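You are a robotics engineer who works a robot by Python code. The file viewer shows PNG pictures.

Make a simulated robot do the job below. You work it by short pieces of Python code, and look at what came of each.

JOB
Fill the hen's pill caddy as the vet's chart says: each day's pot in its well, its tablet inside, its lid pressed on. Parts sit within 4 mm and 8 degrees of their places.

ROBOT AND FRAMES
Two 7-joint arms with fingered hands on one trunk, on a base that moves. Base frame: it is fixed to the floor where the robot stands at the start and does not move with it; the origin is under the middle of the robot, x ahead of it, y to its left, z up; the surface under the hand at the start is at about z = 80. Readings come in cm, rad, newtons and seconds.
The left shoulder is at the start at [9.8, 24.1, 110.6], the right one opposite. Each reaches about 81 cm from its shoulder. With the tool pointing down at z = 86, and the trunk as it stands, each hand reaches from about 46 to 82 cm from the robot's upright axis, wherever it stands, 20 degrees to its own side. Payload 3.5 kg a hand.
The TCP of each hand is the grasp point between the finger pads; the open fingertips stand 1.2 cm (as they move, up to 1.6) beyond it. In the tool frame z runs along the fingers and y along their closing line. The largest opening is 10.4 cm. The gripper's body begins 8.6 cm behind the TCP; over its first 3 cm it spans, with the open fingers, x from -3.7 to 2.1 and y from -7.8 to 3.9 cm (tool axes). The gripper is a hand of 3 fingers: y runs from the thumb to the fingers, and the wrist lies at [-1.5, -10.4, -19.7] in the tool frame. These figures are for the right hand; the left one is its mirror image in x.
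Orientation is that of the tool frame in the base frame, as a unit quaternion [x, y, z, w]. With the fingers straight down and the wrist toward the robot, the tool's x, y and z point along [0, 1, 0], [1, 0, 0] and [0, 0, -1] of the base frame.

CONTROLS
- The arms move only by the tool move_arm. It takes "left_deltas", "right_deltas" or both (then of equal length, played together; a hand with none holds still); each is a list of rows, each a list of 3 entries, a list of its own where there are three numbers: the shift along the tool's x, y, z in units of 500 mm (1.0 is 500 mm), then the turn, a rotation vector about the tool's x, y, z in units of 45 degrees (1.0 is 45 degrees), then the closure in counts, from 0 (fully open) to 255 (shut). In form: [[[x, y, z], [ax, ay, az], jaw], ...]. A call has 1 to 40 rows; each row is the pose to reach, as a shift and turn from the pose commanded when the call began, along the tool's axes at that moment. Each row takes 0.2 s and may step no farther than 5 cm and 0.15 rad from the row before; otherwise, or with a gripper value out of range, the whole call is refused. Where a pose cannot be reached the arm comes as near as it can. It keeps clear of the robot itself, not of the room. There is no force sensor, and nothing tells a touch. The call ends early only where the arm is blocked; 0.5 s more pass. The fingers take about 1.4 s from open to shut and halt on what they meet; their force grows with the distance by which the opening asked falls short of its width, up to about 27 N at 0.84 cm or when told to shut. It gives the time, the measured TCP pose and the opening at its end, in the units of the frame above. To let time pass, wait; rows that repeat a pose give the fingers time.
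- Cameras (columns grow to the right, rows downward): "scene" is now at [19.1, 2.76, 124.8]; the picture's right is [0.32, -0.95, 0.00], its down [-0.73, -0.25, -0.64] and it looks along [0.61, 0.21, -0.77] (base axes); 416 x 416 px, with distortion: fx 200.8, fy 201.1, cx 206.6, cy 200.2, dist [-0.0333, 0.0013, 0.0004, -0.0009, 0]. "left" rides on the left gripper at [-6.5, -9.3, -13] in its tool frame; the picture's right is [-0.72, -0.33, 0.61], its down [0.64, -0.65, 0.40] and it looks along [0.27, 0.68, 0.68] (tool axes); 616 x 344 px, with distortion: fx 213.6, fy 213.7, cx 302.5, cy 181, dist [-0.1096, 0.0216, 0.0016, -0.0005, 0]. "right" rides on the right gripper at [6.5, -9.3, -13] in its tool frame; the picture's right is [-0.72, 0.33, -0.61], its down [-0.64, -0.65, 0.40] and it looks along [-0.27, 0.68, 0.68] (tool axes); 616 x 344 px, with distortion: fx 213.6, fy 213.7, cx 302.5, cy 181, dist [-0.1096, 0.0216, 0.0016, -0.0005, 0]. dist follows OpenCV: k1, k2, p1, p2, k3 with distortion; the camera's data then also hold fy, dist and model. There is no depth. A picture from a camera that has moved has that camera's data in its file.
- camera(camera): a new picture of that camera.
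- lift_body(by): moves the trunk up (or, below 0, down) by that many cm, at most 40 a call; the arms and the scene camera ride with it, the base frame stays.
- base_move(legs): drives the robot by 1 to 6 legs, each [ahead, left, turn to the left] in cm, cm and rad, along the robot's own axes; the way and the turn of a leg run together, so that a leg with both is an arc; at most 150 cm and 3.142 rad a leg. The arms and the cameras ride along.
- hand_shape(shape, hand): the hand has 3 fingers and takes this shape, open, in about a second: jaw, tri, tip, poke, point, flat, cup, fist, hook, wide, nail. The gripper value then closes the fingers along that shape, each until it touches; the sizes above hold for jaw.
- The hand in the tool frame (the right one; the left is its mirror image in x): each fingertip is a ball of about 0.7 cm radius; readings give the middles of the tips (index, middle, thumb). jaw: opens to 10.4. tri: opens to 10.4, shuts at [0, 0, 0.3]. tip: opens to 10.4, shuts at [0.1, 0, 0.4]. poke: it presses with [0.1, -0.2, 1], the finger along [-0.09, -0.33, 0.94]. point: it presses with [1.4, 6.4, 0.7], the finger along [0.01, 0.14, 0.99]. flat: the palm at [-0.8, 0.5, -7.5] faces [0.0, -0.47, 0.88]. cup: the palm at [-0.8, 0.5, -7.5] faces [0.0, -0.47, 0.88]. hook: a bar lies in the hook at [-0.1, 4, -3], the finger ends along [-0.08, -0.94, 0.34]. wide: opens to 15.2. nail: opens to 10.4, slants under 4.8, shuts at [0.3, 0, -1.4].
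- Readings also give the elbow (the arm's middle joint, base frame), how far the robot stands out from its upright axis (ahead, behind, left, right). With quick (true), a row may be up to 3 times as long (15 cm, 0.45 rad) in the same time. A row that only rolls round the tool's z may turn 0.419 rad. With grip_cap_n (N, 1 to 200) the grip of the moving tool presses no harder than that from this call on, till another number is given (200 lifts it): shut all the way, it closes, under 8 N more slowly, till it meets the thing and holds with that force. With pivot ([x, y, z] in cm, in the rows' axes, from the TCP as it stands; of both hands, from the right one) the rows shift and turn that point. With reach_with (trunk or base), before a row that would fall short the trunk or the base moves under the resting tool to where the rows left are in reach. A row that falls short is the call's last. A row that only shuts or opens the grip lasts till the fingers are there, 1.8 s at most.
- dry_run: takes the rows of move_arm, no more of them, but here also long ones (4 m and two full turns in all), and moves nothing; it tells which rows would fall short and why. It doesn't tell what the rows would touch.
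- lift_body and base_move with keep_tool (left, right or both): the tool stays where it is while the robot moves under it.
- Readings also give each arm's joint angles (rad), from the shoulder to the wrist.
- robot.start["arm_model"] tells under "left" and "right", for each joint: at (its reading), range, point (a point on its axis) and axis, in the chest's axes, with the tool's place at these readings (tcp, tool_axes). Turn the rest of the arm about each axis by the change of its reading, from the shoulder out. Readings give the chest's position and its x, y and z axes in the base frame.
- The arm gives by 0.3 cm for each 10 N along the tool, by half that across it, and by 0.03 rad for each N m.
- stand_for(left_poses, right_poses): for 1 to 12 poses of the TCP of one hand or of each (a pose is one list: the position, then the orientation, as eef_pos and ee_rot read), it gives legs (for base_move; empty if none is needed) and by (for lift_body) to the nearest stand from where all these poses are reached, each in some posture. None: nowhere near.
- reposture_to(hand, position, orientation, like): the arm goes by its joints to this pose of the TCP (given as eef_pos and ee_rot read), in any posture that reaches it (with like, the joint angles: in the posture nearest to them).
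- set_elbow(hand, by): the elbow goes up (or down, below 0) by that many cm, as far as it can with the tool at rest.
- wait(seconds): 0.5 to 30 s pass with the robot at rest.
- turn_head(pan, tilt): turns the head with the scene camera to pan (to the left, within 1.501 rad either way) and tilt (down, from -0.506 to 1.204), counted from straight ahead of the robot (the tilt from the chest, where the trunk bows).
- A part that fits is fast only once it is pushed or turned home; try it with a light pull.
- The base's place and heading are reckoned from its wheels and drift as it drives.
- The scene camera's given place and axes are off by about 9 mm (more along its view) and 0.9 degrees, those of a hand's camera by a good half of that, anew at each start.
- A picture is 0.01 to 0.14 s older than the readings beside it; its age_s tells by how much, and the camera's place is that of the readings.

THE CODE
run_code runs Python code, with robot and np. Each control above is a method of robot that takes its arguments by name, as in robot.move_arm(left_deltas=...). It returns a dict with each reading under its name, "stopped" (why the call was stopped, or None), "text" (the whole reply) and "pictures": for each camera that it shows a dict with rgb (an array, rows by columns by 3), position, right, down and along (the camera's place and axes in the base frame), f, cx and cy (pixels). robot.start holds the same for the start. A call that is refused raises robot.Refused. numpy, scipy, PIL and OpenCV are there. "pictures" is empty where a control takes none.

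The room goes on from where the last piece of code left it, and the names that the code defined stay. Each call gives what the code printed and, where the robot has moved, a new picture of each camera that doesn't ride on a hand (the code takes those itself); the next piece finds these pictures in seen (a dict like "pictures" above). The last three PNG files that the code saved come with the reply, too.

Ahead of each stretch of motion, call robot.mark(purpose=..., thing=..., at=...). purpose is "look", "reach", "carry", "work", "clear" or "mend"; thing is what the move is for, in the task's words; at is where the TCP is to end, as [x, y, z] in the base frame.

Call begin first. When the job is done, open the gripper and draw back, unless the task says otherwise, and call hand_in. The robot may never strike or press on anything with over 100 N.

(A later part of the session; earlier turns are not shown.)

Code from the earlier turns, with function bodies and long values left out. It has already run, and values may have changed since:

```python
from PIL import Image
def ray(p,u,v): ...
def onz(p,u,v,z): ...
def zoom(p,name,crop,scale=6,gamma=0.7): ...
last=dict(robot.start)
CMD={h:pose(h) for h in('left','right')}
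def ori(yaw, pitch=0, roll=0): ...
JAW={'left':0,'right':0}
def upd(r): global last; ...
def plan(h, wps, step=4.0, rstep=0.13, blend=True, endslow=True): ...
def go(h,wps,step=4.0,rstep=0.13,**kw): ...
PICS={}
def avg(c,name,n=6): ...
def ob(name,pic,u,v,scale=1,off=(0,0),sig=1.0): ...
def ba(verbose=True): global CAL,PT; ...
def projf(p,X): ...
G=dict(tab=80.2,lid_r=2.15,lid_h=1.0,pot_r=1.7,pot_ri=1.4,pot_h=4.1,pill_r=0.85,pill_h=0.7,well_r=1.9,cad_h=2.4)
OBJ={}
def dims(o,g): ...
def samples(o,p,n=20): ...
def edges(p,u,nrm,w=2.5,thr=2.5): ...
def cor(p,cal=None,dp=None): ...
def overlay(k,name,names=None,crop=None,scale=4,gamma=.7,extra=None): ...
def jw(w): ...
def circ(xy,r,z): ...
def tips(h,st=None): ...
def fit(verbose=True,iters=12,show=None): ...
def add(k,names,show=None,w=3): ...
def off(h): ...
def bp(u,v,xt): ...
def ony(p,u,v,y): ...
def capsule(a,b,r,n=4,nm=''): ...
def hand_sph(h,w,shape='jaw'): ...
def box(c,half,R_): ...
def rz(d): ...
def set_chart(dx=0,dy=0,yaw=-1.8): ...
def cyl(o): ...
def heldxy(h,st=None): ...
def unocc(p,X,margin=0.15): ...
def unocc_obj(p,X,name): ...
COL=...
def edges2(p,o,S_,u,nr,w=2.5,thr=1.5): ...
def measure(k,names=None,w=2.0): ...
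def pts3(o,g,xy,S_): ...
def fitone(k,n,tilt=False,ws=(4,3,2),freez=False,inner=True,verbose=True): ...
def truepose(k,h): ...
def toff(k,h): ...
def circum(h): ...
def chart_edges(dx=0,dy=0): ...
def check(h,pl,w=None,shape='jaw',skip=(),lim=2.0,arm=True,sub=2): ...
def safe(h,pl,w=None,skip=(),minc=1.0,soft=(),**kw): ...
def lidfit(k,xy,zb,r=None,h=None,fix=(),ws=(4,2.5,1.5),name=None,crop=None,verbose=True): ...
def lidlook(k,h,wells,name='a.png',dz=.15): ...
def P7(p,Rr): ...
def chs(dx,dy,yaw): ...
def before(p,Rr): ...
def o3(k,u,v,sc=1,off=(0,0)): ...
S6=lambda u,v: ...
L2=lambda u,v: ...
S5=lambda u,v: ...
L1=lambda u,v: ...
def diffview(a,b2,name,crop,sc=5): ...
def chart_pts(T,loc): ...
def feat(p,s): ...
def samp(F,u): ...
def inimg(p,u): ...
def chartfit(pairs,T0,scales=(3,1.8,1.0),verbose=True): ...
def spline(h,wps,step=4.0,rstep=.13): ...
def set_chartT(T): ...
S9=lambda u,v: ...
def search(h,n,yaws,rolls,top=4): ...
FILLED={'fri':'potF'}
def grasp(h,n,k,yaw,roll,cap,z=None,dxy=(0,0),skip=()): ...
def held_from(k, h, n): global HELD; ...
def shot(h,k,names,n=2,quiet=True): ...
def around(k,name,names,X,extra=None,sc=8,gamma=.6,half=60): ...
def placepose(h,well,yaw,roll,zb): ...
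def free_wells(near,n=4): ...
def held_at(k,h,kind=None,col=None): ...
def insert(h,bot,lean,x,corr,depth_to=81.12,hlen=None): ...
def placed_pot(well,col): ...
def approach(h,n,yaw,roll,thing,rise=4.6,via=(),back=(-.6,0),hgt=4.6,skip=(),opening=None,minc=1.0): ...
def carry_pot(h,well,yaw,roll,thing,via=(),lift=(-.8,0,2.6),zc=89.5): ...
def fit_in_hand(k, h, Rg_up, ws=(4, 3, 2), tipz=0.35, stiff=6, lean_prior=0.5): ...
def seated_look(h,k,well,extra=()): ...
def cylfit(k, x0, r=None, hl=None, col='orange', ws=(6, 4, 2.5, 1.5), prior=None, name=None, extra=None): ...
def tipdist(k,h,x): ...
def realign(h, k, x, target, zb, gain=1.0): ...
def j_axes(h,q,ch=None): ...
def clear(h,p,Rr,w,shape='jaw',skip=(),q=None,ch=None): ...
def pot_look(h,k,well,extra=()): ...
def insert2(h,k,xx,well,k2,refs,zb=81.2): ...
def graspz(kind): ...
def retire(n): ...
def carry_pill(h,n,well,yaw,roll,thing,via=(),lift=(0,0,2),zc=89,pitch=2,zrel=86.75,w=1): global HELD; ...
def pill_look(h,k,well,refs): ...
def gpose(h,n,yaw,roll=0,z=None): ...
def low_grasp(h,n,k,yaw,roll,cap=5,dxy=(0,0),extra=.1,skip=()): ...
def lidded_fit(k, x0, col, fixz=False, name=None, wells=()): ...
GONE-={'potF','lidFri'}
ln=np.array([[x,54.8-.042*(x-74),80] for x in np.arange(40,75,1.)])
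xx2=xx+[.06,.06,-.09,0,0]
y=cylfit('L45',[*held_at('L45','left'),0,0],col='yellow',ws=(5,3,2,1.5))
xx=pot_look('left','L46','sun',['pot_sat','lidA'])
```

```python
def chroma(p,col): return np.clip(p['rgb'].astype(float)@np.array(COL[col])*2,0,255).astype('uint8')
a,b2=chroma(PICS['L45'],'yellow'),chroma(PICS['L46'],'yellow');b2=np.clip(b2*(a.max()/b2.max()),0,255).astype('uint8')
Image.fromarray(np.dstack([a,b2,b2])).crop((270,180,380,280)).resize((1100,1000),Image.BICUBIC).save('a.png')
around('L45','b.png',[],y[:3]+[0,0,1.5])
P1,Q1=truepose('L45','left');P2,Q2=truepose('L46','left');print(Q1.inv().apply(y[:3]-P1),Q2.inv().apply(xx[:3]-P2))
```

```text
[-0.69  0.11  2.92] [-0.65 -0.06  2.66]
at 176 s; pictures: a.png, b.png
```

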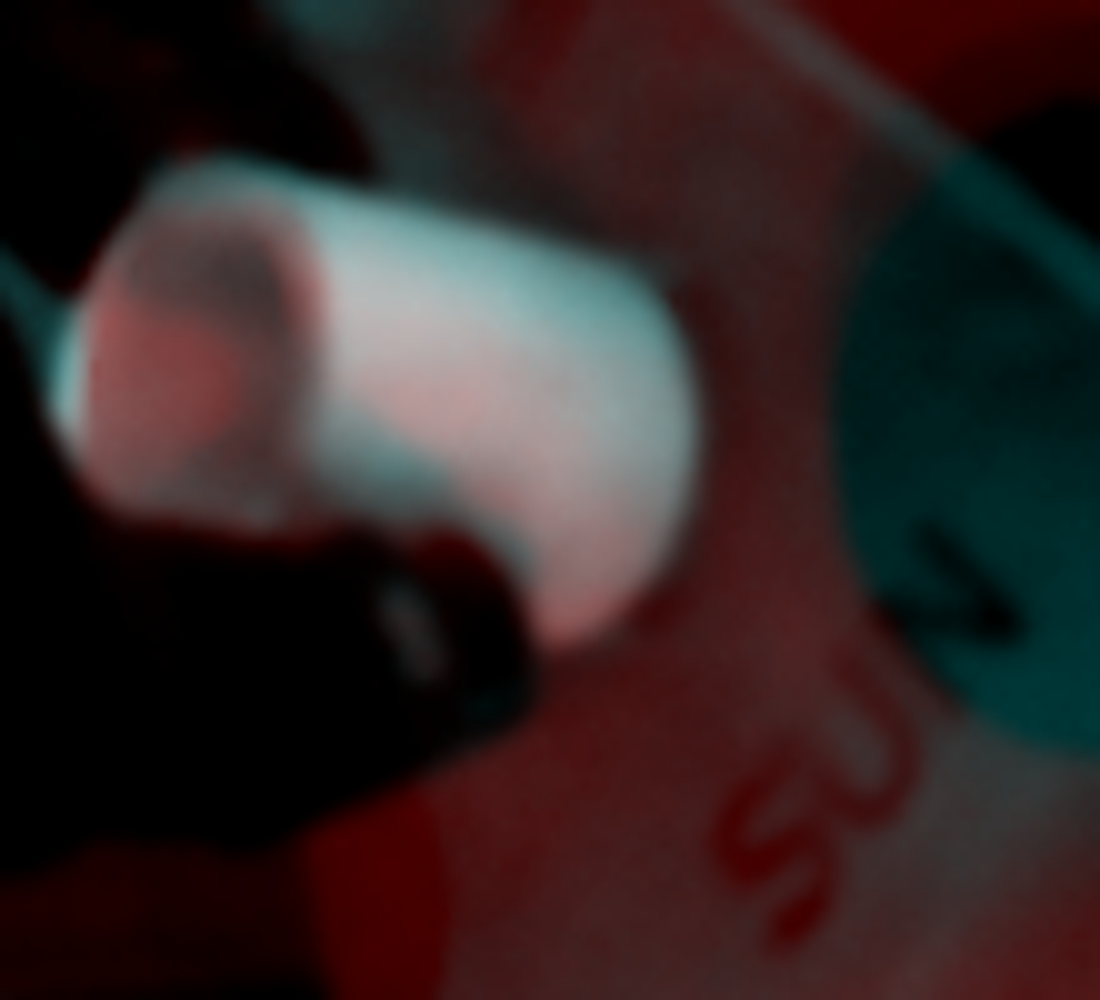

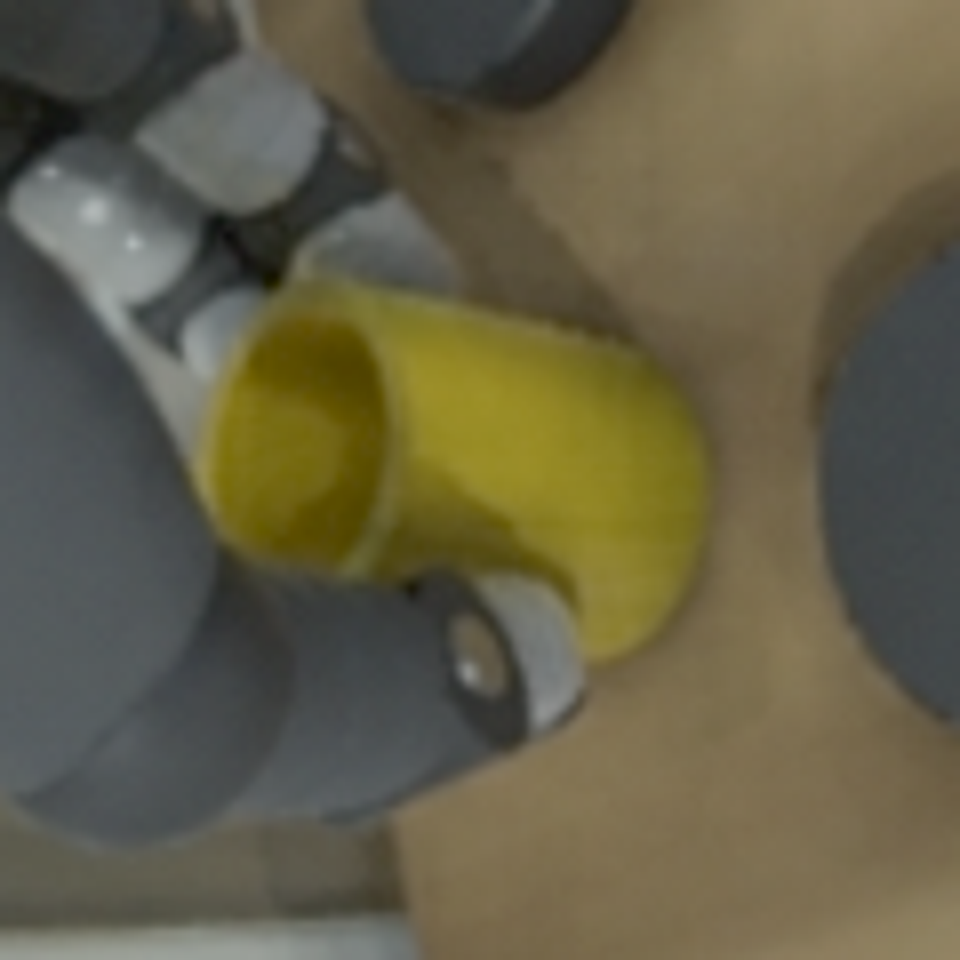

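```python
xx2=np.array([48.0,.18,83.35,0,-.015])
insert2('left','L46',xx2,'sun','L47',['pot_sat','lidA'],zb=81.25)
```

```text
left t 177.6 at [48.02  0.41 84.33] err [-0.07 -0.01  0.07] rot 0.1 w 2.83 stop None
L47 dp [-0.01 -0.   -0.06] [-0.05  0.02  0.01] {'pot_sat': 23, 'lidA': 40}
at 178 s; pictures: scene, a.png
```

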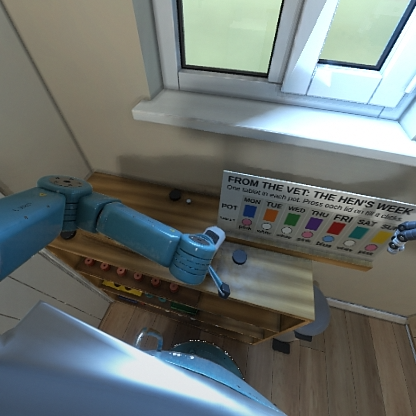

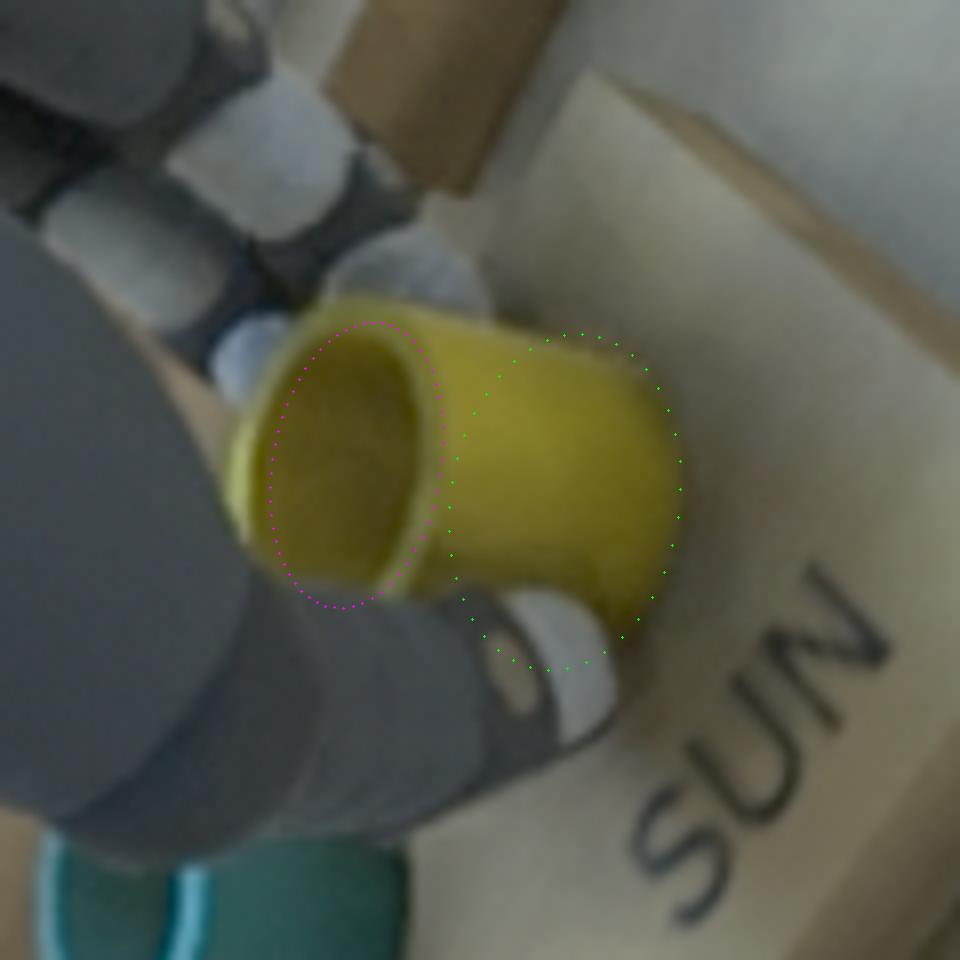

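```python
placed_pot('sun','yellow')
robot.mark(purpose='clear',thing='yellow pot',at=list(CMD['left'][0]+[0,0,4]))
r=go('left',[(None,None,jw(4.7))])
b=OBJ['whiteB']['xy'];robot.mark(purpose='reach',thing='white tablet (Wednesday)',at=[b[0],b[1],80.5])
p0=CMD['left'][0]
pl=spline('left',[(p0+[0,0,4.6],None,None,3),([52,9,90],ori(-35,0,10)),([65,11.3,87],ori(-70,0,8))])
r=safe('left',pl)
print({k:v for k,v in clear('left',*CMD['left'],10.4).items() if v[0]<4})
r=upd(robot.hand_shape(shape='nail',hand='left'));JAW['left']=0;print(r['left_fingertips'],r['left_gripper_width'],r['left_eef_pos'],r['time_s'])
shot('left','L48',['whiteB','pink1','pink2','lidC','lidG','pot_sat','pot_sun'])
overlay('L48','a.png',scale=2,extra=tips('left'))
p=avg('scene','S14',3);p['name']='S14';overlay('S14','b.png',[],crop=(100,130,240,260),scale=8,extra=tips('left'))
```

```text
left t 179.0 at [48.03  0.39 84.32] err [-0.06 -0.03  0.06] rot 0.1 w 4.48 stop None
left 10 rows; ikerr 0.01 q [ 1.34  0.89 -1.6   1.54  1.59 -0.64 -0.61] {'pot_sun': (0.5, 'finger', 0), 'caddy': (1.1, 'finger', 0)}
left t 181.6 at [65.05 11.25 86.94] err [ 0.05 -0.05 -0.06] rot 0.1 w 4.62 stop None
{'wall': (3.9, 'finger')}
[[-0.18, 5.8, 0.26], [0.96, -0.4, -4.34], [0.01, -5.84, 0.17]] 10.09 [65.02, 11.28, 86.93] 182.5
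L48 dp [-0.08  0.04  0.05] [-0.16 -0.13  0.06] {'whiteB': 38, 'pink1': 40, 'pink2': 40, 'lidC': 40, 'lidG': 19, 'pot_sat': 46, 'pot_sun': 38}
noise 0.5254260929565584
at 182 s; pictures: scene, a.png, b.png
```

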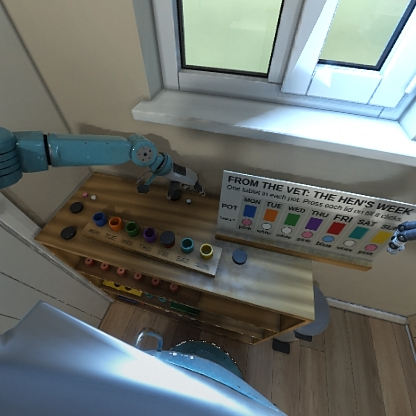

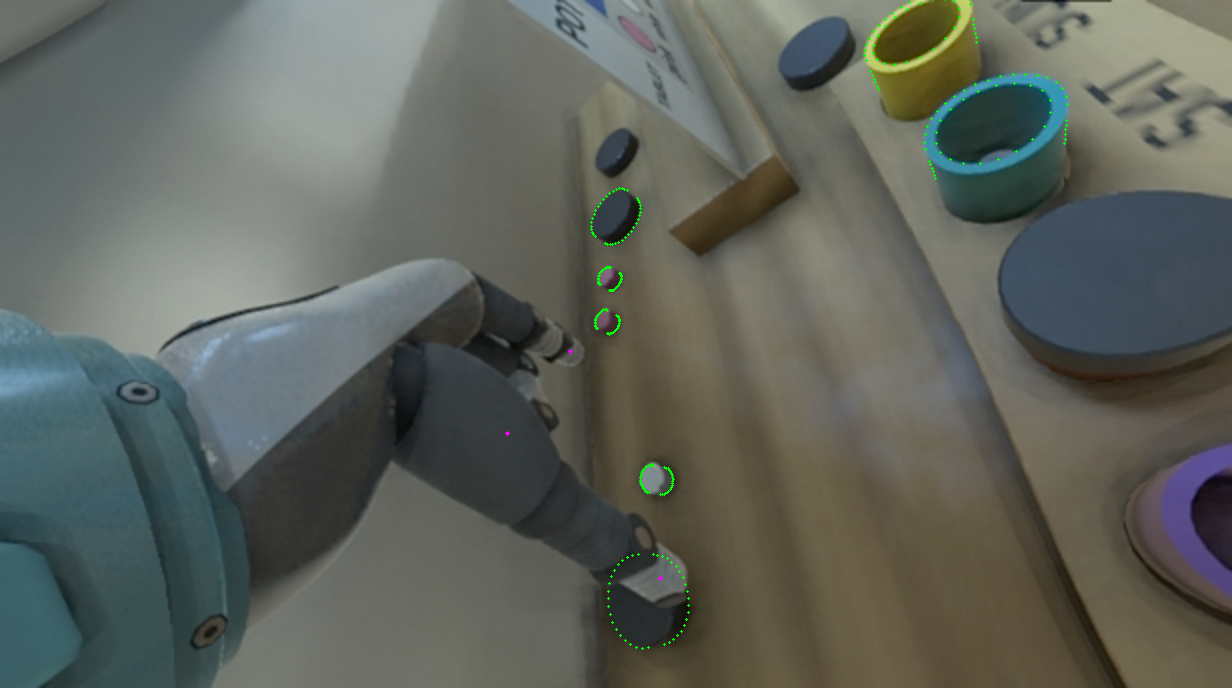

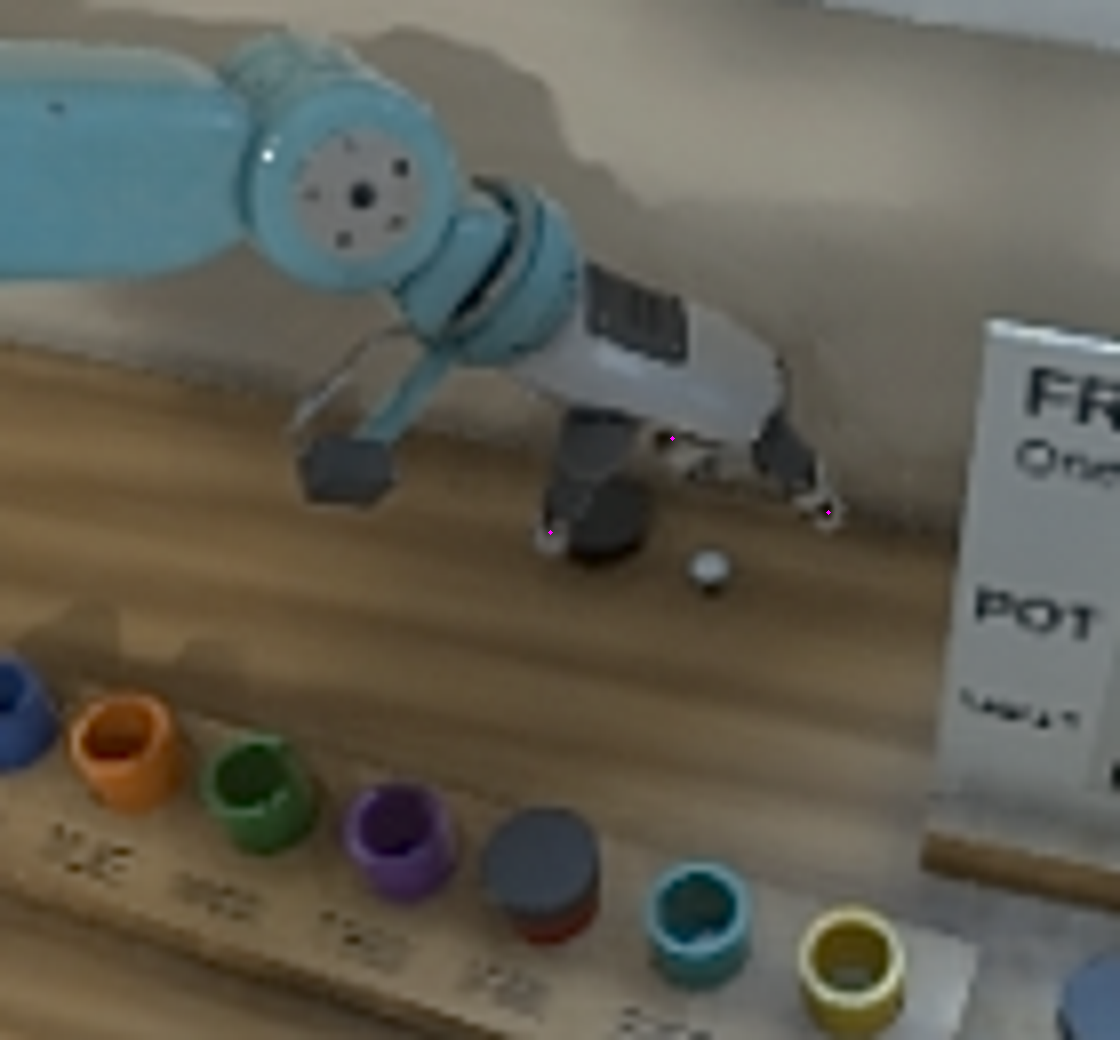

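```python
b=OBJ['whiteB']['xy'];Rn=ori(-65,0,0)
tg=np.r_[b,82.0]-Rn.apply([-.25,0,0])+[0,.08,0]
pl=plan('left',[(tg+[-.3,0,2.6],Rn,jw(4),1.0),(tg,Rn,jw(2.6),.7)]);pl+=[pl[-1]]*0
r=safe('left',pl,skip=['whiteB','table']);print(r['left_fingertips'])
shot('left','L49',['whiteB','pink1','pink2','lidC','lidG','pot_sat','pot_sun'])
print(last['left_fingertips'],last['left_gripper_width'],OBJ['whiteB']['xy'],toff('L49','left'))
around('L49','a.png',['whiteB'],CMD['left'][0]+[0,0,1],tips('left'),sc=7,half=70)
p=avg('scene','S15',3);p['name']='S15';overlay('S15','b.png',[],crop=(140,150,220,220),scale=12,extra=tips('left'))
```

```text
left 8 rows; ikerr 0.0 q [ 1.27  0.72 -1.61  1.16  1.92 -0.66 -0.87] {'wall': (1.0, 'palm', 7), 'lidG': (1.6, 'thumb', 7)}
left t 184.6 at [67.5  11.53 82.1 ] err [-0.08 -0.12  0.1 ] rot 0.3 w 3.04 stop None
[[-0.22, 2.15, -1.44], [0.77, -0.34, -4.74], [-0.18, -2.43, -1.52]]
L49 dp [ 0.03 -0.08  0.05] [-0.01  0.16 -0.12] {'whiteB': 36, 'pink1': 40, 'pink2': 40, 'lidC': 40, 'lidG': 27, 'pot_sat': 15, 'pot_sun': 0}
[[-0.22, 2.15, -1.44], [0.77, -0.34, -4.74], [-0.18, -2.43, -1.52]] 3.04 [67.37 11.46] [-0.14 -0.21  0.05]
noise 0.5258365769430184
at 185 s; pictures: scene, a.png, b.png
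```

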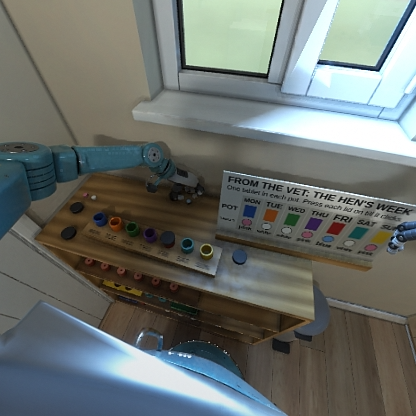

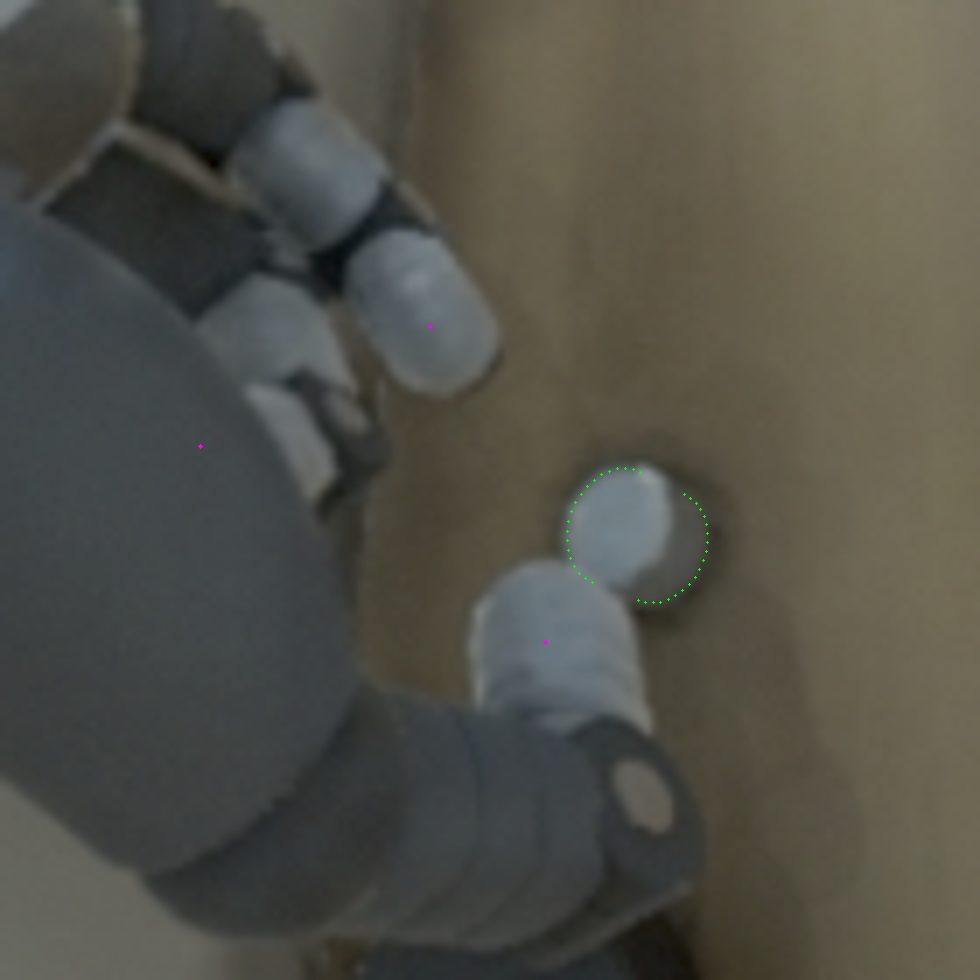

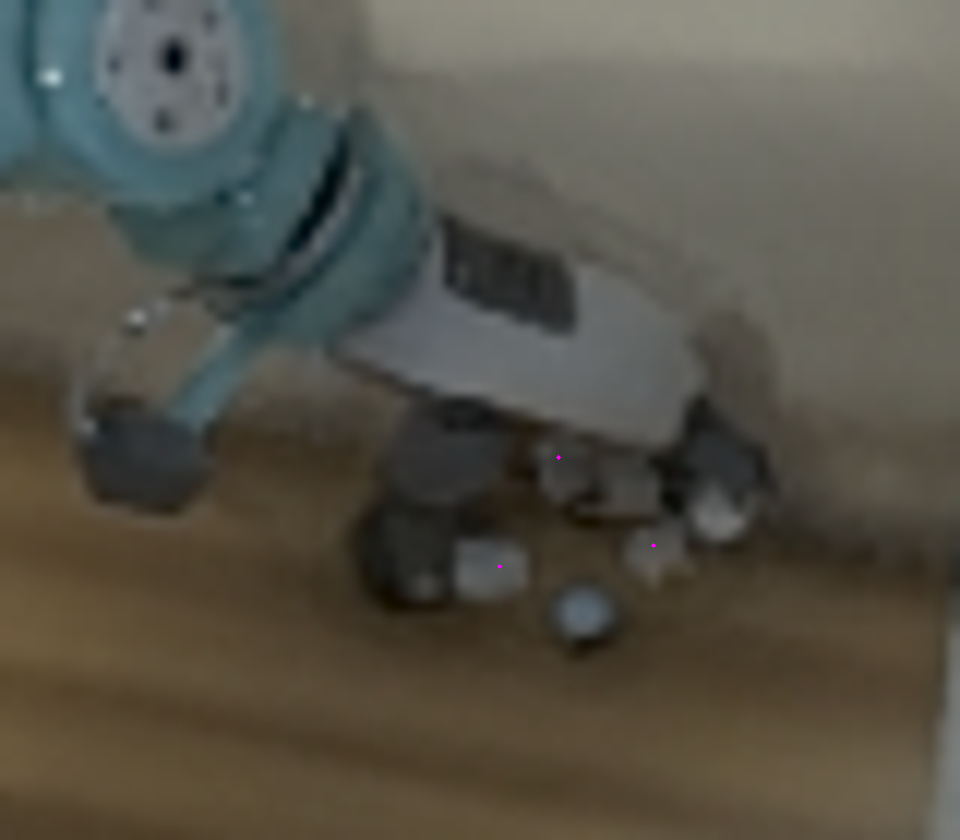

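```python
pc=cor(PICS['L49']);P_,Q_=truepose('L49','left');c=projf(pc,CMD['left'][0]+[0,0,1])[0].astype(int)
def bpl(u,v,xt):
    d=Q_.inv().apply(ray(pc,(u+.5)/7-.5+c[0]-70,(v+.5)/7-.5+c[1]-70));o=Q_.inv().apply(pc['position']-P_);return o+d*(xt-o[0])/d[0]
print('thumb IP',bpl(642,795,-1.0),bpl(700,860,-.9),'index DIP',bpl(400,205,-.9),'PIP',bpl(285,75,-1.1),'mid DIP',bpl(345,412,.3))
_hs=hand_sph
def hand_sph(h,w,shape='jaw'):
    shape=last[h+'_shape']
    if shape!='nail': return _hs(h,w,'jaw')
    P,r,nm=_hs('right',w,'jaw');keep=[i for i,n in enumerate(nm) if n not in('finger','thumb')];y=w/2+.7
    zt=-1.45 if w<3.5 else min(.25,-1.45+(w-3.5)*1.2);f=(.25-zt)/1.7
    S_=capsule([.22,y,zt],[.4,y+1.3*f+.3,zt-1.5],.72,3,'finger')+capsule([.4,y+1.3*f+.3,zt-1.5],[.7,3.6+.5*y,-4.6],.85,3,'finger')+capsule([.7,3.6+.5*y,-4.6],[.9,2.7,-8],1,4,'finger')
    S_+=capsule([-1,-.3,-4.6],[-1.1,2,-3.3],.8,3,'mid')+capsule([-1.1,2,-3.3],[-1.3,2.7,-8],1,4,'mid')
    ip=[.1,-y-2.2*f-.2,zt-2.2+1.5*f]
    S_+=capsule([.18,-y,zt],ip,(.72,.95),4,'thumb')+capsule(ip,[0,-3.6-.3*y,-5.6],(.95,1.4),4,'thumb')+capsule([0,-3.6-.3*y,-5.6],[0,-2.5,-8.5],1.7,3,'thumb')
    P=np.r_[P[keep],[s[0] for s in S_]];r=np.r_[r[keep],[s[1] for s in S_]];nm=[nm[i] for i in keep]+[s[2] for s in S_]
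    if h=='left': P=P*[-1,1,1]
    return P,r,nm
NM=np.array([-.22,-.1,-1.45])
def npose(n,yaw,roll=0,zc=.8):
    Rr=ori(yaw,0,roll);o=OBJ[n];return np.r_[o['xy'],G['tab']+o['dz']+zc]-Rr.apply(NM),Rr
g,Rn=npose('whiteB',-65);print(g,{k:v for k,v in clear('left',g,Rn,2.8).items() if v[0]<2})
p=g-toff('L49','left')
r=go('left',[(p+[0,0,.9],None,jw(2.3),.9),(p+[0,0,.05],None,None,.45)]);print(r['left_fingertips'],off('left'))
shot('left','L50',['pink1','pink2','lidC','whiteB']);print(truepose('L50','left')[0])
around('L50','a.png',['whiteB'],CMD['left'][0]+[0,0,1],tips('left'),sc=7,half=70)
```

```text
thumb IP [-1.   -4.9  -2.54] [-0.9  -5.36 -1.84] index DIP [-0.9   2.96 -2.47] PIP [-1.1   3.98 -4.23] mid DIP [ 0.3   0.33 -3.1 ]
[67.61 11.46 79.32] {'table': (-0.1, 'finger'), 'wall': (1.0, 'palm'), 'lidG': (0.7, 'thumb'), 'whiteB': (0.5, 'thumb')}
left t 186.1 at [67.76 11.68 79.24] err [ 0.01  0.01 -0.08] rot 0.3 w 2.29 stop None
[[-0.33, 1.83, -1.4], [0.93, -0.37, -4.72], [-0.19, -1.97, -1.57]] [ 0.01  0.01 -0.08]
L50 dp [ 0.06  0.04 -0.04] [-0.06  0.04 -0.06] {'pink1': 40, 'pink2': 40, 'lidC': 38, 'whiteB': 33}
[67.69 11.76 79.2 ]
at 186 s; pictures: scene, a.png
```

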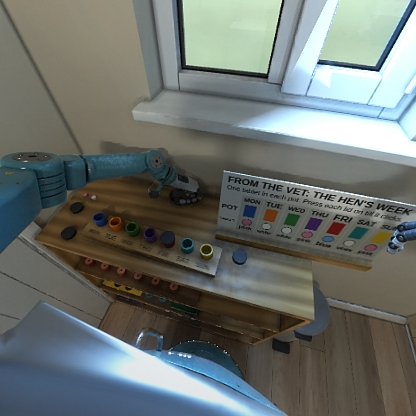

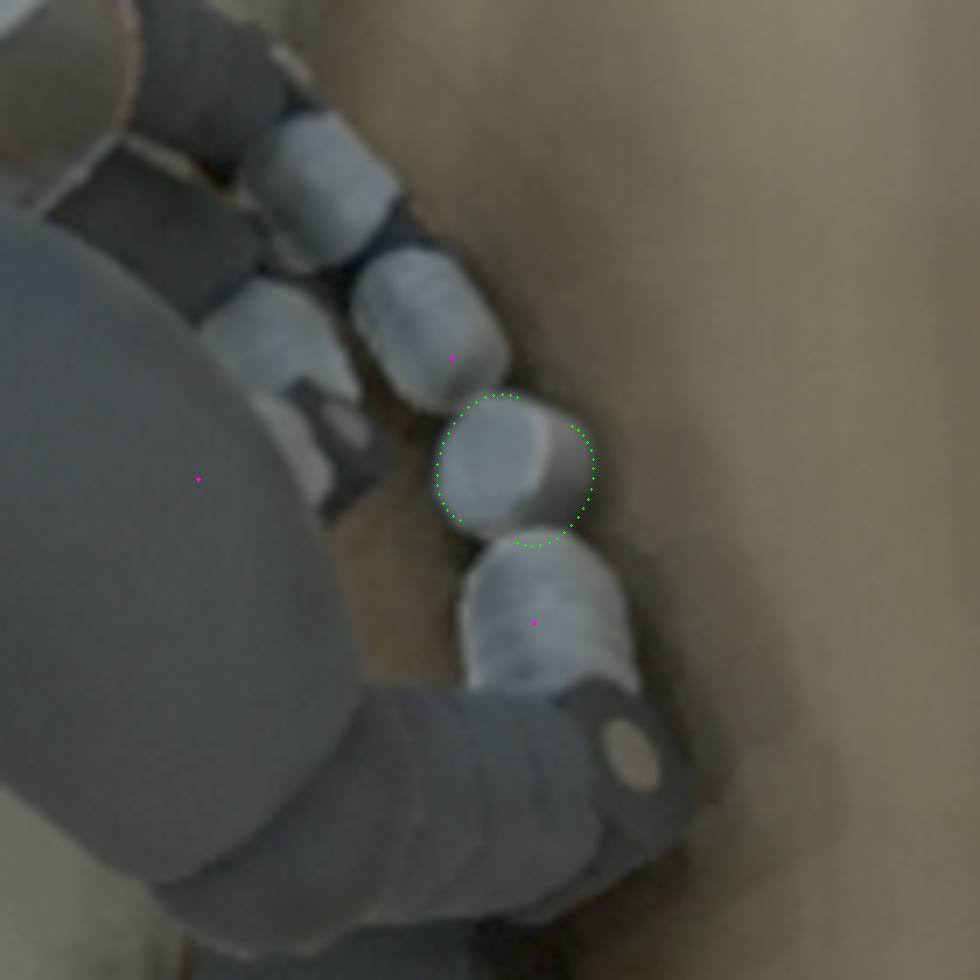

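```python
r=go('left',[(CMD['left'][0]+[-.06,-.17,-.15],)])
r=go('left',[(None,None,255)],grip_cap_n=5);print(r['left_fingertips'])
shot('left','L51',[]);around('L51','a.png',['whiteB'],CMD['left'][0]+[0,0,1],tips('left'),sc=7,half=70)
robot.mark(purpose='carry',thing='white tablet into the green pot (Wednesday)',at=[50.1,24.1,85])
r=go('left',[(CMD['left'][0]+[-.2,0,2.4],None,None,.8)]);print(r['left_fingertips'])
shot('left','L52',[]);around('L52','b.png',[],CMD['left'][0]+[0,0,1],tips('left'),sc=7,half=70)
```

```text
left t 186.7 at [67.7  11.38 79.2 ] err [ 0.01 -0.12  0.03] rot 0.2 w 2.29 stop None
left t 187.4 at [67.8  11.33 79.39] err [ 0.11 -0.17  0.22] rot 0.2 w 1.44 stop None
[[-0.3, 1.36, -1.34], [0.93, -0.37, -4.72], [-0.17, -1.43, -1.51]]
left t 188.7 at [67.26 11.28 81.49] err [-0.23 -0.22 -0.08] rot 0.1 w 1.05 stop None
[[-0.35, 1.16, -1.28], [0.9, -0.44, -5.63], [-0.31, -1.43, -1.49]]
at 189 s; pictures: scene, a.png, b.png
```

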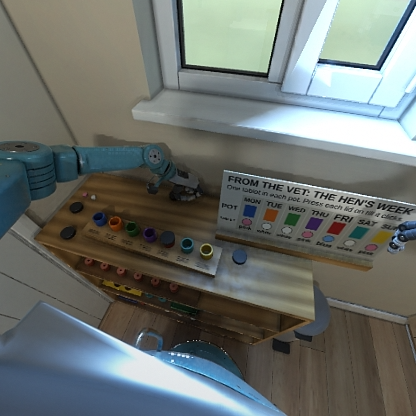

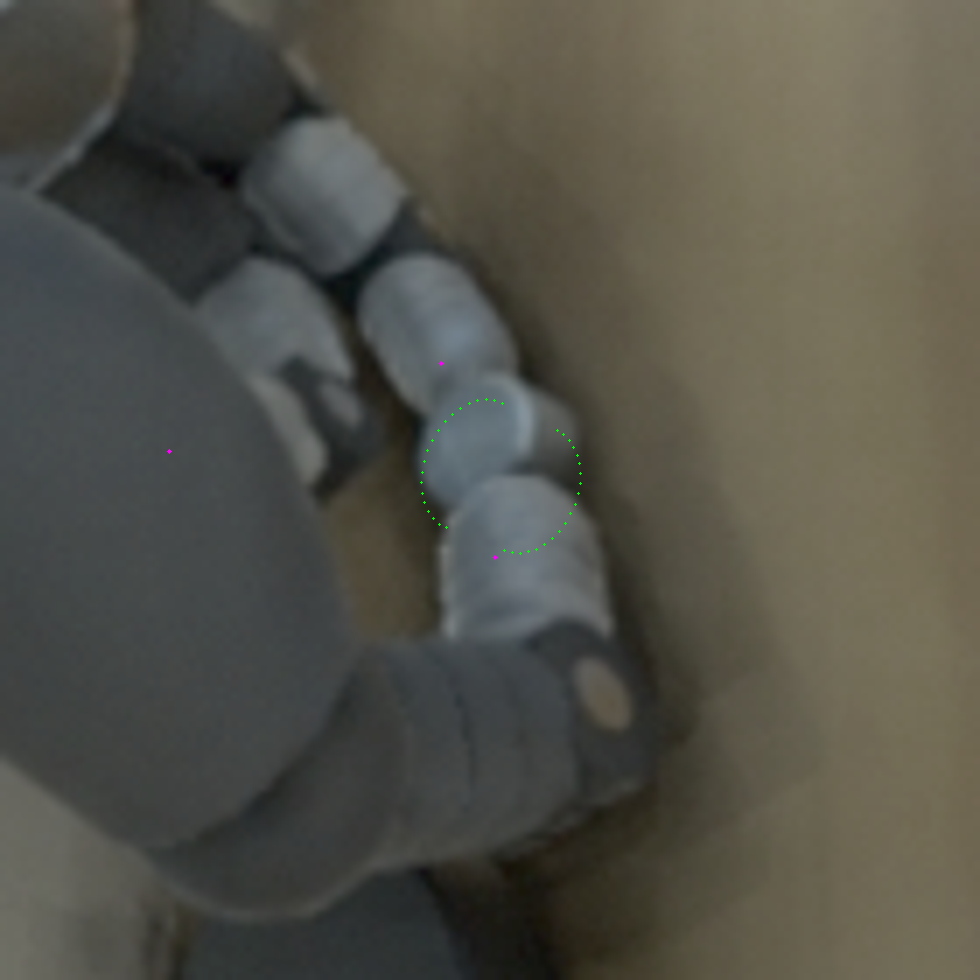

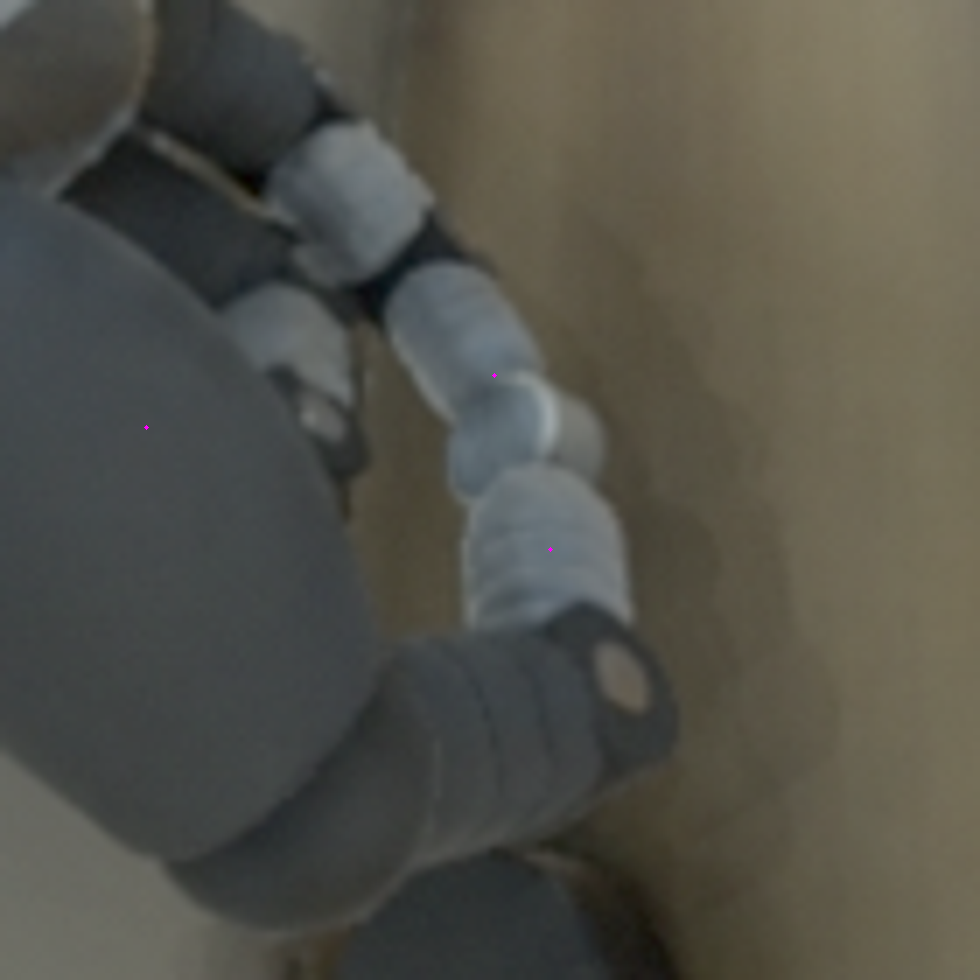

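```python
TM=np.array([-.28,-.05,-1.1])
def carry_nail(n,well,yaw,roll,via=(),zc=87.6,cap=4,rise=True):
    h='left';retire(n);Rr=ori(yaw,0,roll);c=OBJ[FILLED[well]]['xy'];tg=np.r_[c,86.2]-Rr.apply(TM)+[.08,.15,0];p0=CMD[h][0]
    pl=spline(h,[(np.r_[p0[:2]+[-1.5,0],max(p0[2]+2,85)],None,None,3)]+list(via)+[(np.r_[tg[:2]+[1.5,0],zc],Rr),(tg+[0,0,1],Rr,None,2),(tg,Rr,None,1.2)])
    r=safe(h,pl,1.2,minc=.5,skip=['table'],grip_cap_n=cap);print(r[h+'_fingertips'],r[h+'_joint angles']);return r
def nail_look(k,well,refs):
    h='left';OBJ['held']['on']=False;shot(h,k,refs);P_,Q_=truepose(k,h);T=np.array(last['left_fingertips']);t=P_+Q_.apply([(T[0,0]+T[2,0])/2,(T[0,1]+T[2,1])/2+.08,-1.1]);c=OBJ[FILLED[well]]['xy']
    print('tablet',t,'pot',c,'corr',c-t[:2],'w',last['left_gripper_width']);around(k,'a.png',[FILLED[well]],t,circ(t[:2],.74,t[2]+.5),sc=7,half=70);return np.r_[c-t[:2],86.05-t[2]]
carry_nail('whiteB','wed',-30,0,via=[([60,18,87.5],ori(-50))])
cr=nail_look('L53','wed',['pot_wed','pot_thu','pot_tue','lidFri','pot_sat'])
```

```text
left 10 rows; ikerr 0.01 q [ 1.25  1.49 -1.81  2.14  0.64 -0.48  0.75] {'pot_wed': (0.5, 'finger', 9), 'wall': (1.3, 'palm', 0)}
left t 191.0 at [50.22 24.58 85.06] err [-0.04 -0.04 -0.04] rot 0.2 w 1.06 stop None
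[[-0.35, 1.16, -1.28], [0.88, -0.28, -5.58], [-0.31, -1.43, -1.49]] [1.264, 1.489, -1.829, 2.149, 0.632, -0.482, 0.757]
L53 dp [ 0.03  0.06 -0.  ] [-0.13  0.06  0.08] {'pot_wed': 20, 'pot_thu': 48, 'pot_tue': 21, 'lidFri': 38, 'pot_sat': 48}
tablet [49.95 24.39 86.1 ] pot [50.   24.25] corr [ 0.05 -0.14] w 1.06
at 191 s; pictures: scene, a.png
```

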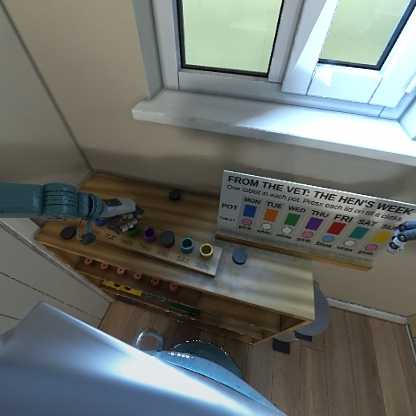

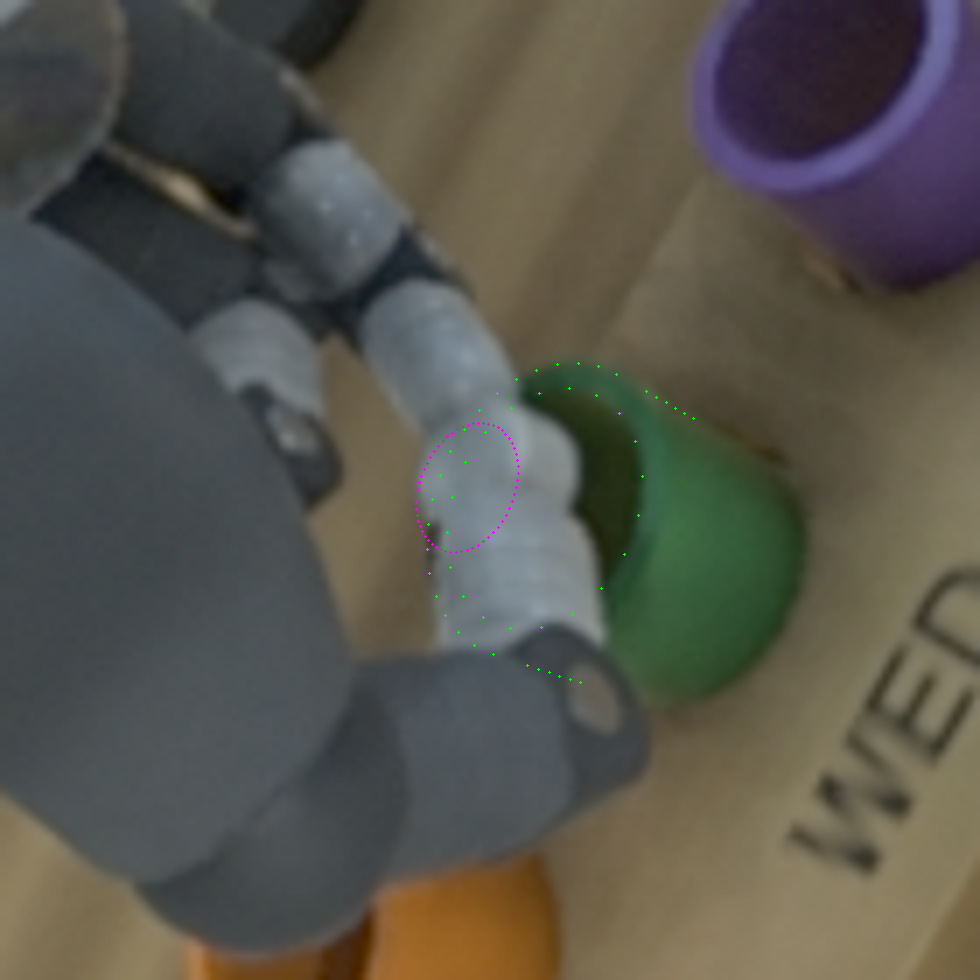

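```python
robot.mark(purpose='clear',thing='white tablet',at=list(CMD['left'][0]))
r=go('left',[(CMD['left'][0]+[-.05,-.05,-.05],None,jw(2.4))])
def nsearch(n,yaws,rolls,top=4,w=2.3):
    for roll in rolls:
        row_=[]
        for yaw in yaws:
            p,Rr=npose(n,yaw,roll);c=clear('left',p,Rr,w,skip=['table',n]);c2=clear('left',p+[0,0,3],Rr,w,skip=['table',n])
            k=min(c,key=lambda k:min(c[k][0],c2[k][0]));row_.append((min(c[k][0],c2[k][0]),yaw,k,c[k][1]))
        print('  ',n,'roll',roll,sorted(row_,reverse=True)[:top])
nsearch('pink1',range(-110,-39,5),(10,15,20,25,30));GONE.add('pink1');nsearch('pink2',range(-110,-39,5),(10,15,20,25,30));GONE.discard('pink1')
nsearch('whiteL',range(-60,70,10),(0,));GONE.add('whiteL');nsearch('pinkL',range(-60,70,10),(0,10));GONE.discard('whiteL')
print(OBJ['pink1']['xy'],OBJ['pink2']['xy'],OBJ['lidC']['xy'])
```

```text
left t 192.2 at [50.21 24.57 85.07] err [-0.    0.    0.02] rot 0.2 w 2.44 stop None
   pink1 roll 10 [(-0.1, -85, 'wall', 'palm'), (-0.2, -80, 'wall', 'palm'), (-0.2, -90, 'wall', 'flange'), (-0.4, -75, 'wall', 'palm')]
   pink1 roll 15 [(0.2, -75, 'wall', 'palm'), (0.1, -70, 'wall', 'palm'), (0.0, -80, 'pink2', 'finger'), (-0.1, -65, 'wall', 'palm')]
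   pink1 roll 20 [(0.4, -65, 'wall', 'mid'), (0.3, -70, 'pink2', 'finger'), (0.2, -60, 'wall', 'mid'), (0.1, -55, 'wall', 'mid')]
   pink1 roll 25 [(0.4, -60, 'wall', 'mid'), (0.4, -65, 'pink2', 'finger'), (0.3, -55, 'wall', 'mid'), (0.2, -70, 'pink2', 'finger')]
   pink1 roll 30 [(0.6, -60, 'wall', 'mid'), (0.4, -65, 'pink2', 'finger'), (0.2, -70, 'pink2', 'finger'), (-0.0, -75, 'pink2', 'finger')]
   pink2 roll 10 [(0.3, -75, 'wall', 'palm'), (0.3, -80, 'lidC', 'finger'), (0.2, -85, 'lidC', 'finger'), (0.2, -90, 'lidC', 'finger')]
   pink2 roll 15 [(0.4, -70, 'lidC', 'finger'), (0.3, -75, 'lidC', 'finger'), (0.2, -80, 'lidC', 'finger'), (0.2, -85, 'lidC', 'finger')]
   pink2 roll 20 [(0.3, -70, 'lidC', 'finger'), (0.2, -75, 'lidC', 'finger'), (0.1, -80, 'lidC', 'finger'), (0.1, -85, 'lidC', 'finger')]
   pink2 roll 25 [(0.1, -75, 'lidC', 'finger'), (0.1, -80, 'lidC', 'finger'), (0.1, -105, 'lidC', 'finger'), (0.1, -110, 'lidC', 'finger')]
   pink2 roll 30 [(0.1, -110, 'lidC', 'finger'), (-0.0, -80, 'lidC', 'finger'), (-0.0, -85, 'lidC', 'finger'), (-0.0, -90, 'lidC', 'finger')]
   whiteL roll 0 [(1.2, 20, 'pinkL', 'mid'), (1.1, 10, 'lidE', 'thumb'), (1.0, 30, 'pinkL', 'mid'), (0.8, 50, 'pinkL', 'mid')]
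   pinkL roll 0 [(0.4, 50, 'lwall', 'palm'), (0.4, 40, 'lwall', 'palm'), (0.2, 60, 'lwall', 'finger'), (-0.2, 30, 'lidE', 'thumb')]
   pinkL roll 10 [(1.0, 50, 'lwall', 'finger'), (0.6, 40, 'lidE', 'thumb'), (0.4, 60, 'lwall', 'finger'), (-0.1, 30, 'lidE', 'thumb')]
[69.61 -0.47] [68.85 -4.05] [67.34 -9.57]
at 192 s; pictures: scene
```

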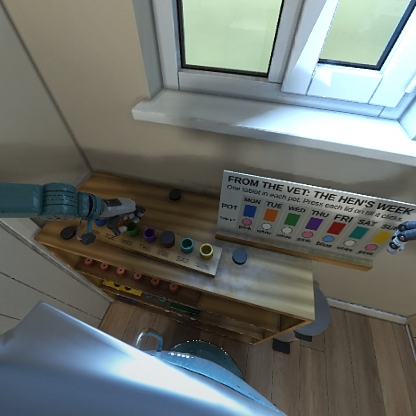

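```python
def vline(obs):
    A=[];b=[]
    for p,u,v in obs:
        d=ray(p,u,v)[:2];n=np.array([-d[1],d[0]])/np.linalg.norm(d);A.append(n);b.append(n@p['position'][:2])
    x=np.linalg.lstsq(np.array(A),np.array(b),rcond=None)[0];return x,np.array(A)@x-b
L44=lambda u,v:o3('L44',u,v,3,(150,60))
print(vline([L44(45,10),L44(380,165),L1(5,221),L1(290,345),S6(5,55),S6(70,172),o3('S0',232,5,3),o3('S0',320,240,3),o3('L0',5,150,2),o3('L0',300,287,2),L2(355,547),L2(440,556),o3('R1',885,225,2.4),o3('R1',1130,5,2.4)]))
print('table corner',onz(*L44(420,150),80))
zoom(PICS['L40'],'a.png',(150,0,500,230),4,.8)
```

```text
(array([74.61, 56.47]), array([-0.42, -0.42,  0.09, -0.06,  0.2 , -0.08, -0.07,  0.88, -0.04,  0.16, -0.06,  0.14, -1.3 ,  0.87]))
table corner [73.7  54.32 80.  ]
at 192 s; pictures: a.png
```

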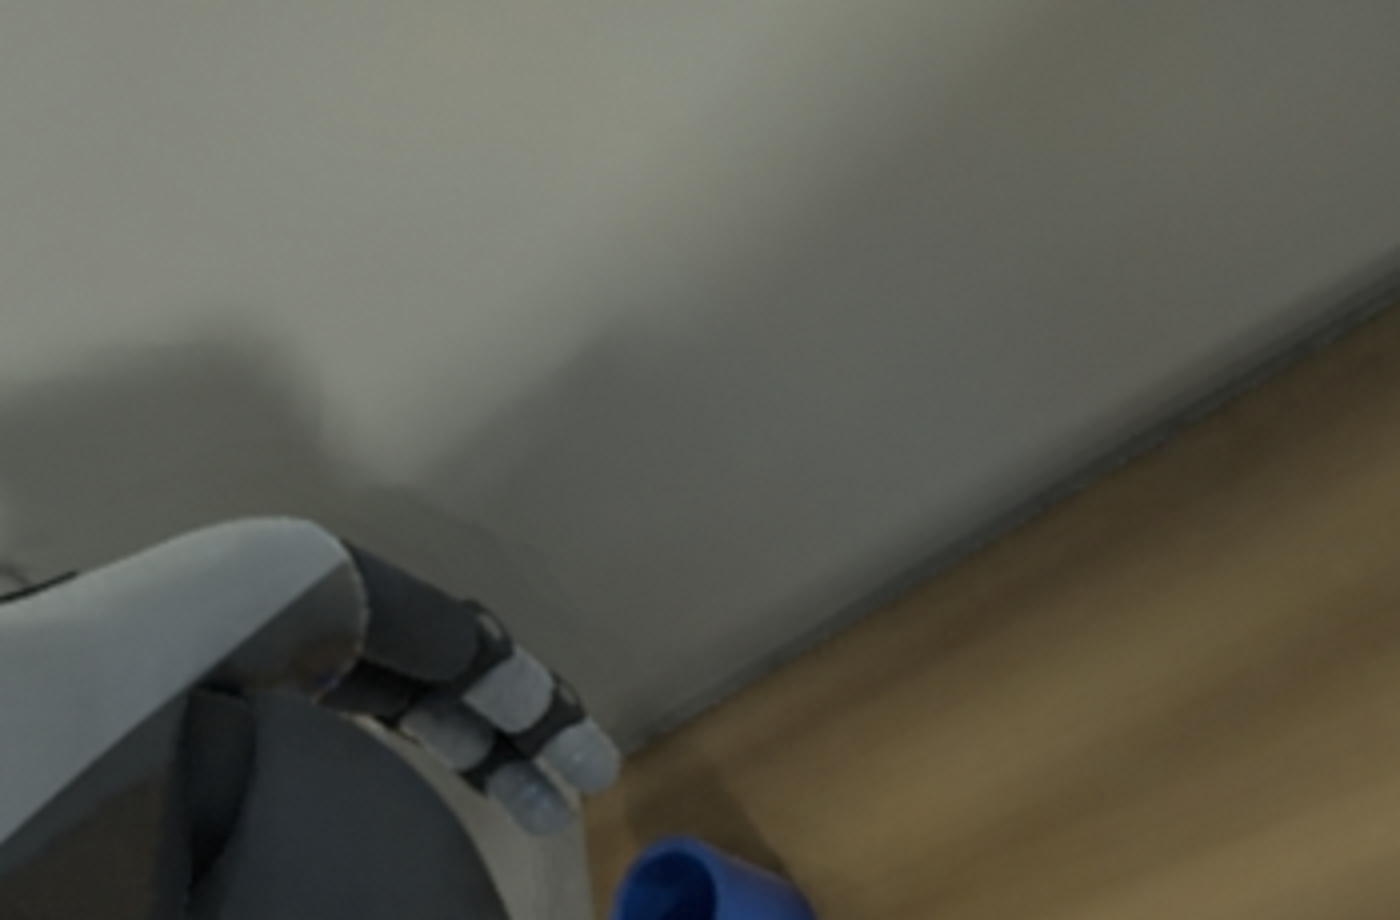

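```python
g,Rn=npose('pink1',-65,25);robot.mark(purpose='reach',thing='pink tablet (Thursday)',at=list(g))
p0=CMD['left'][0]
pl=spline('left',[(p0+[0,0,2],None,None,2),([59,19.5,88],ori(-42,0,6))])
r=safe('left',pl)
shot('left','L54',['pot_wed','pot_thu','pot_tue','lidFri','pot_sat']);zoom(PICS['L54'],'b.png',(400,100,616,344),4,.6)
pl=spline('left',[([65,4,85],Rn),(g+[-.5,.1,2.6],Rn,jw(2.3),2)])
r=safe('left',pl)
shot('left','L55',['pink1','pink2','lidC','lidD','lidA'])
print(last['left_fingertips'],last['left_gripper_width'],OBJ['pink1']['xy'],toff('L55','left'))
around('L55','a.png',['pink1','pink2'],CMD['left'][0]+[0,0,1],tips('left'),sc=7,half=70)
```

```text
left 5 rows; ikerr 0.0 q [ 1.44  1.22 -1.79  1.95  0.97 -0.58  0.37] {'pot_wed': (0.9, 'thumb', 0)}
left t 193.7 at [58.88 19.31 88.03] err [-0.12 -0.19  0.03] rot 0.2 w 2.44 stop None
L54 dp [0.04 0.03 0.06] [0.03 0.01 0.04] {'pot_wed': 27, 'pot_thu': 52, 'pot_tue': 0, 'lidFri': 35, 'pot_sat': 44}
left 10 rows; ikerr 0.0 q [ 1.37  0.48 -1.85  1.36  0.68 -0.5   0.31] {'wall': (1.0, 'mid', 9), 'pink1': (1.9, 'finger', 9)}
left t 196.0 at [69.79 -0.17 82.13] err [-0.1  -0.05 -0.  ] rot 0.2 w 2.44 stop None
L55 dp [-0.03  0.02 -0.05] [-0.   -0.01  0.02] {'pink1': 31, 'pink2': 30, 'lidC': 40, 'lidD': 18, 'lidA': 0}
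[[-0.17, 1.89, -1.31], [0.94, -0.34, -4.69], [-0.24, -1.98, -1.48]] 2.44 [69.61 -0.48] [-0.11 -0.02  0.06]
at 196 s; pictures: scene, b.png, a.png
```

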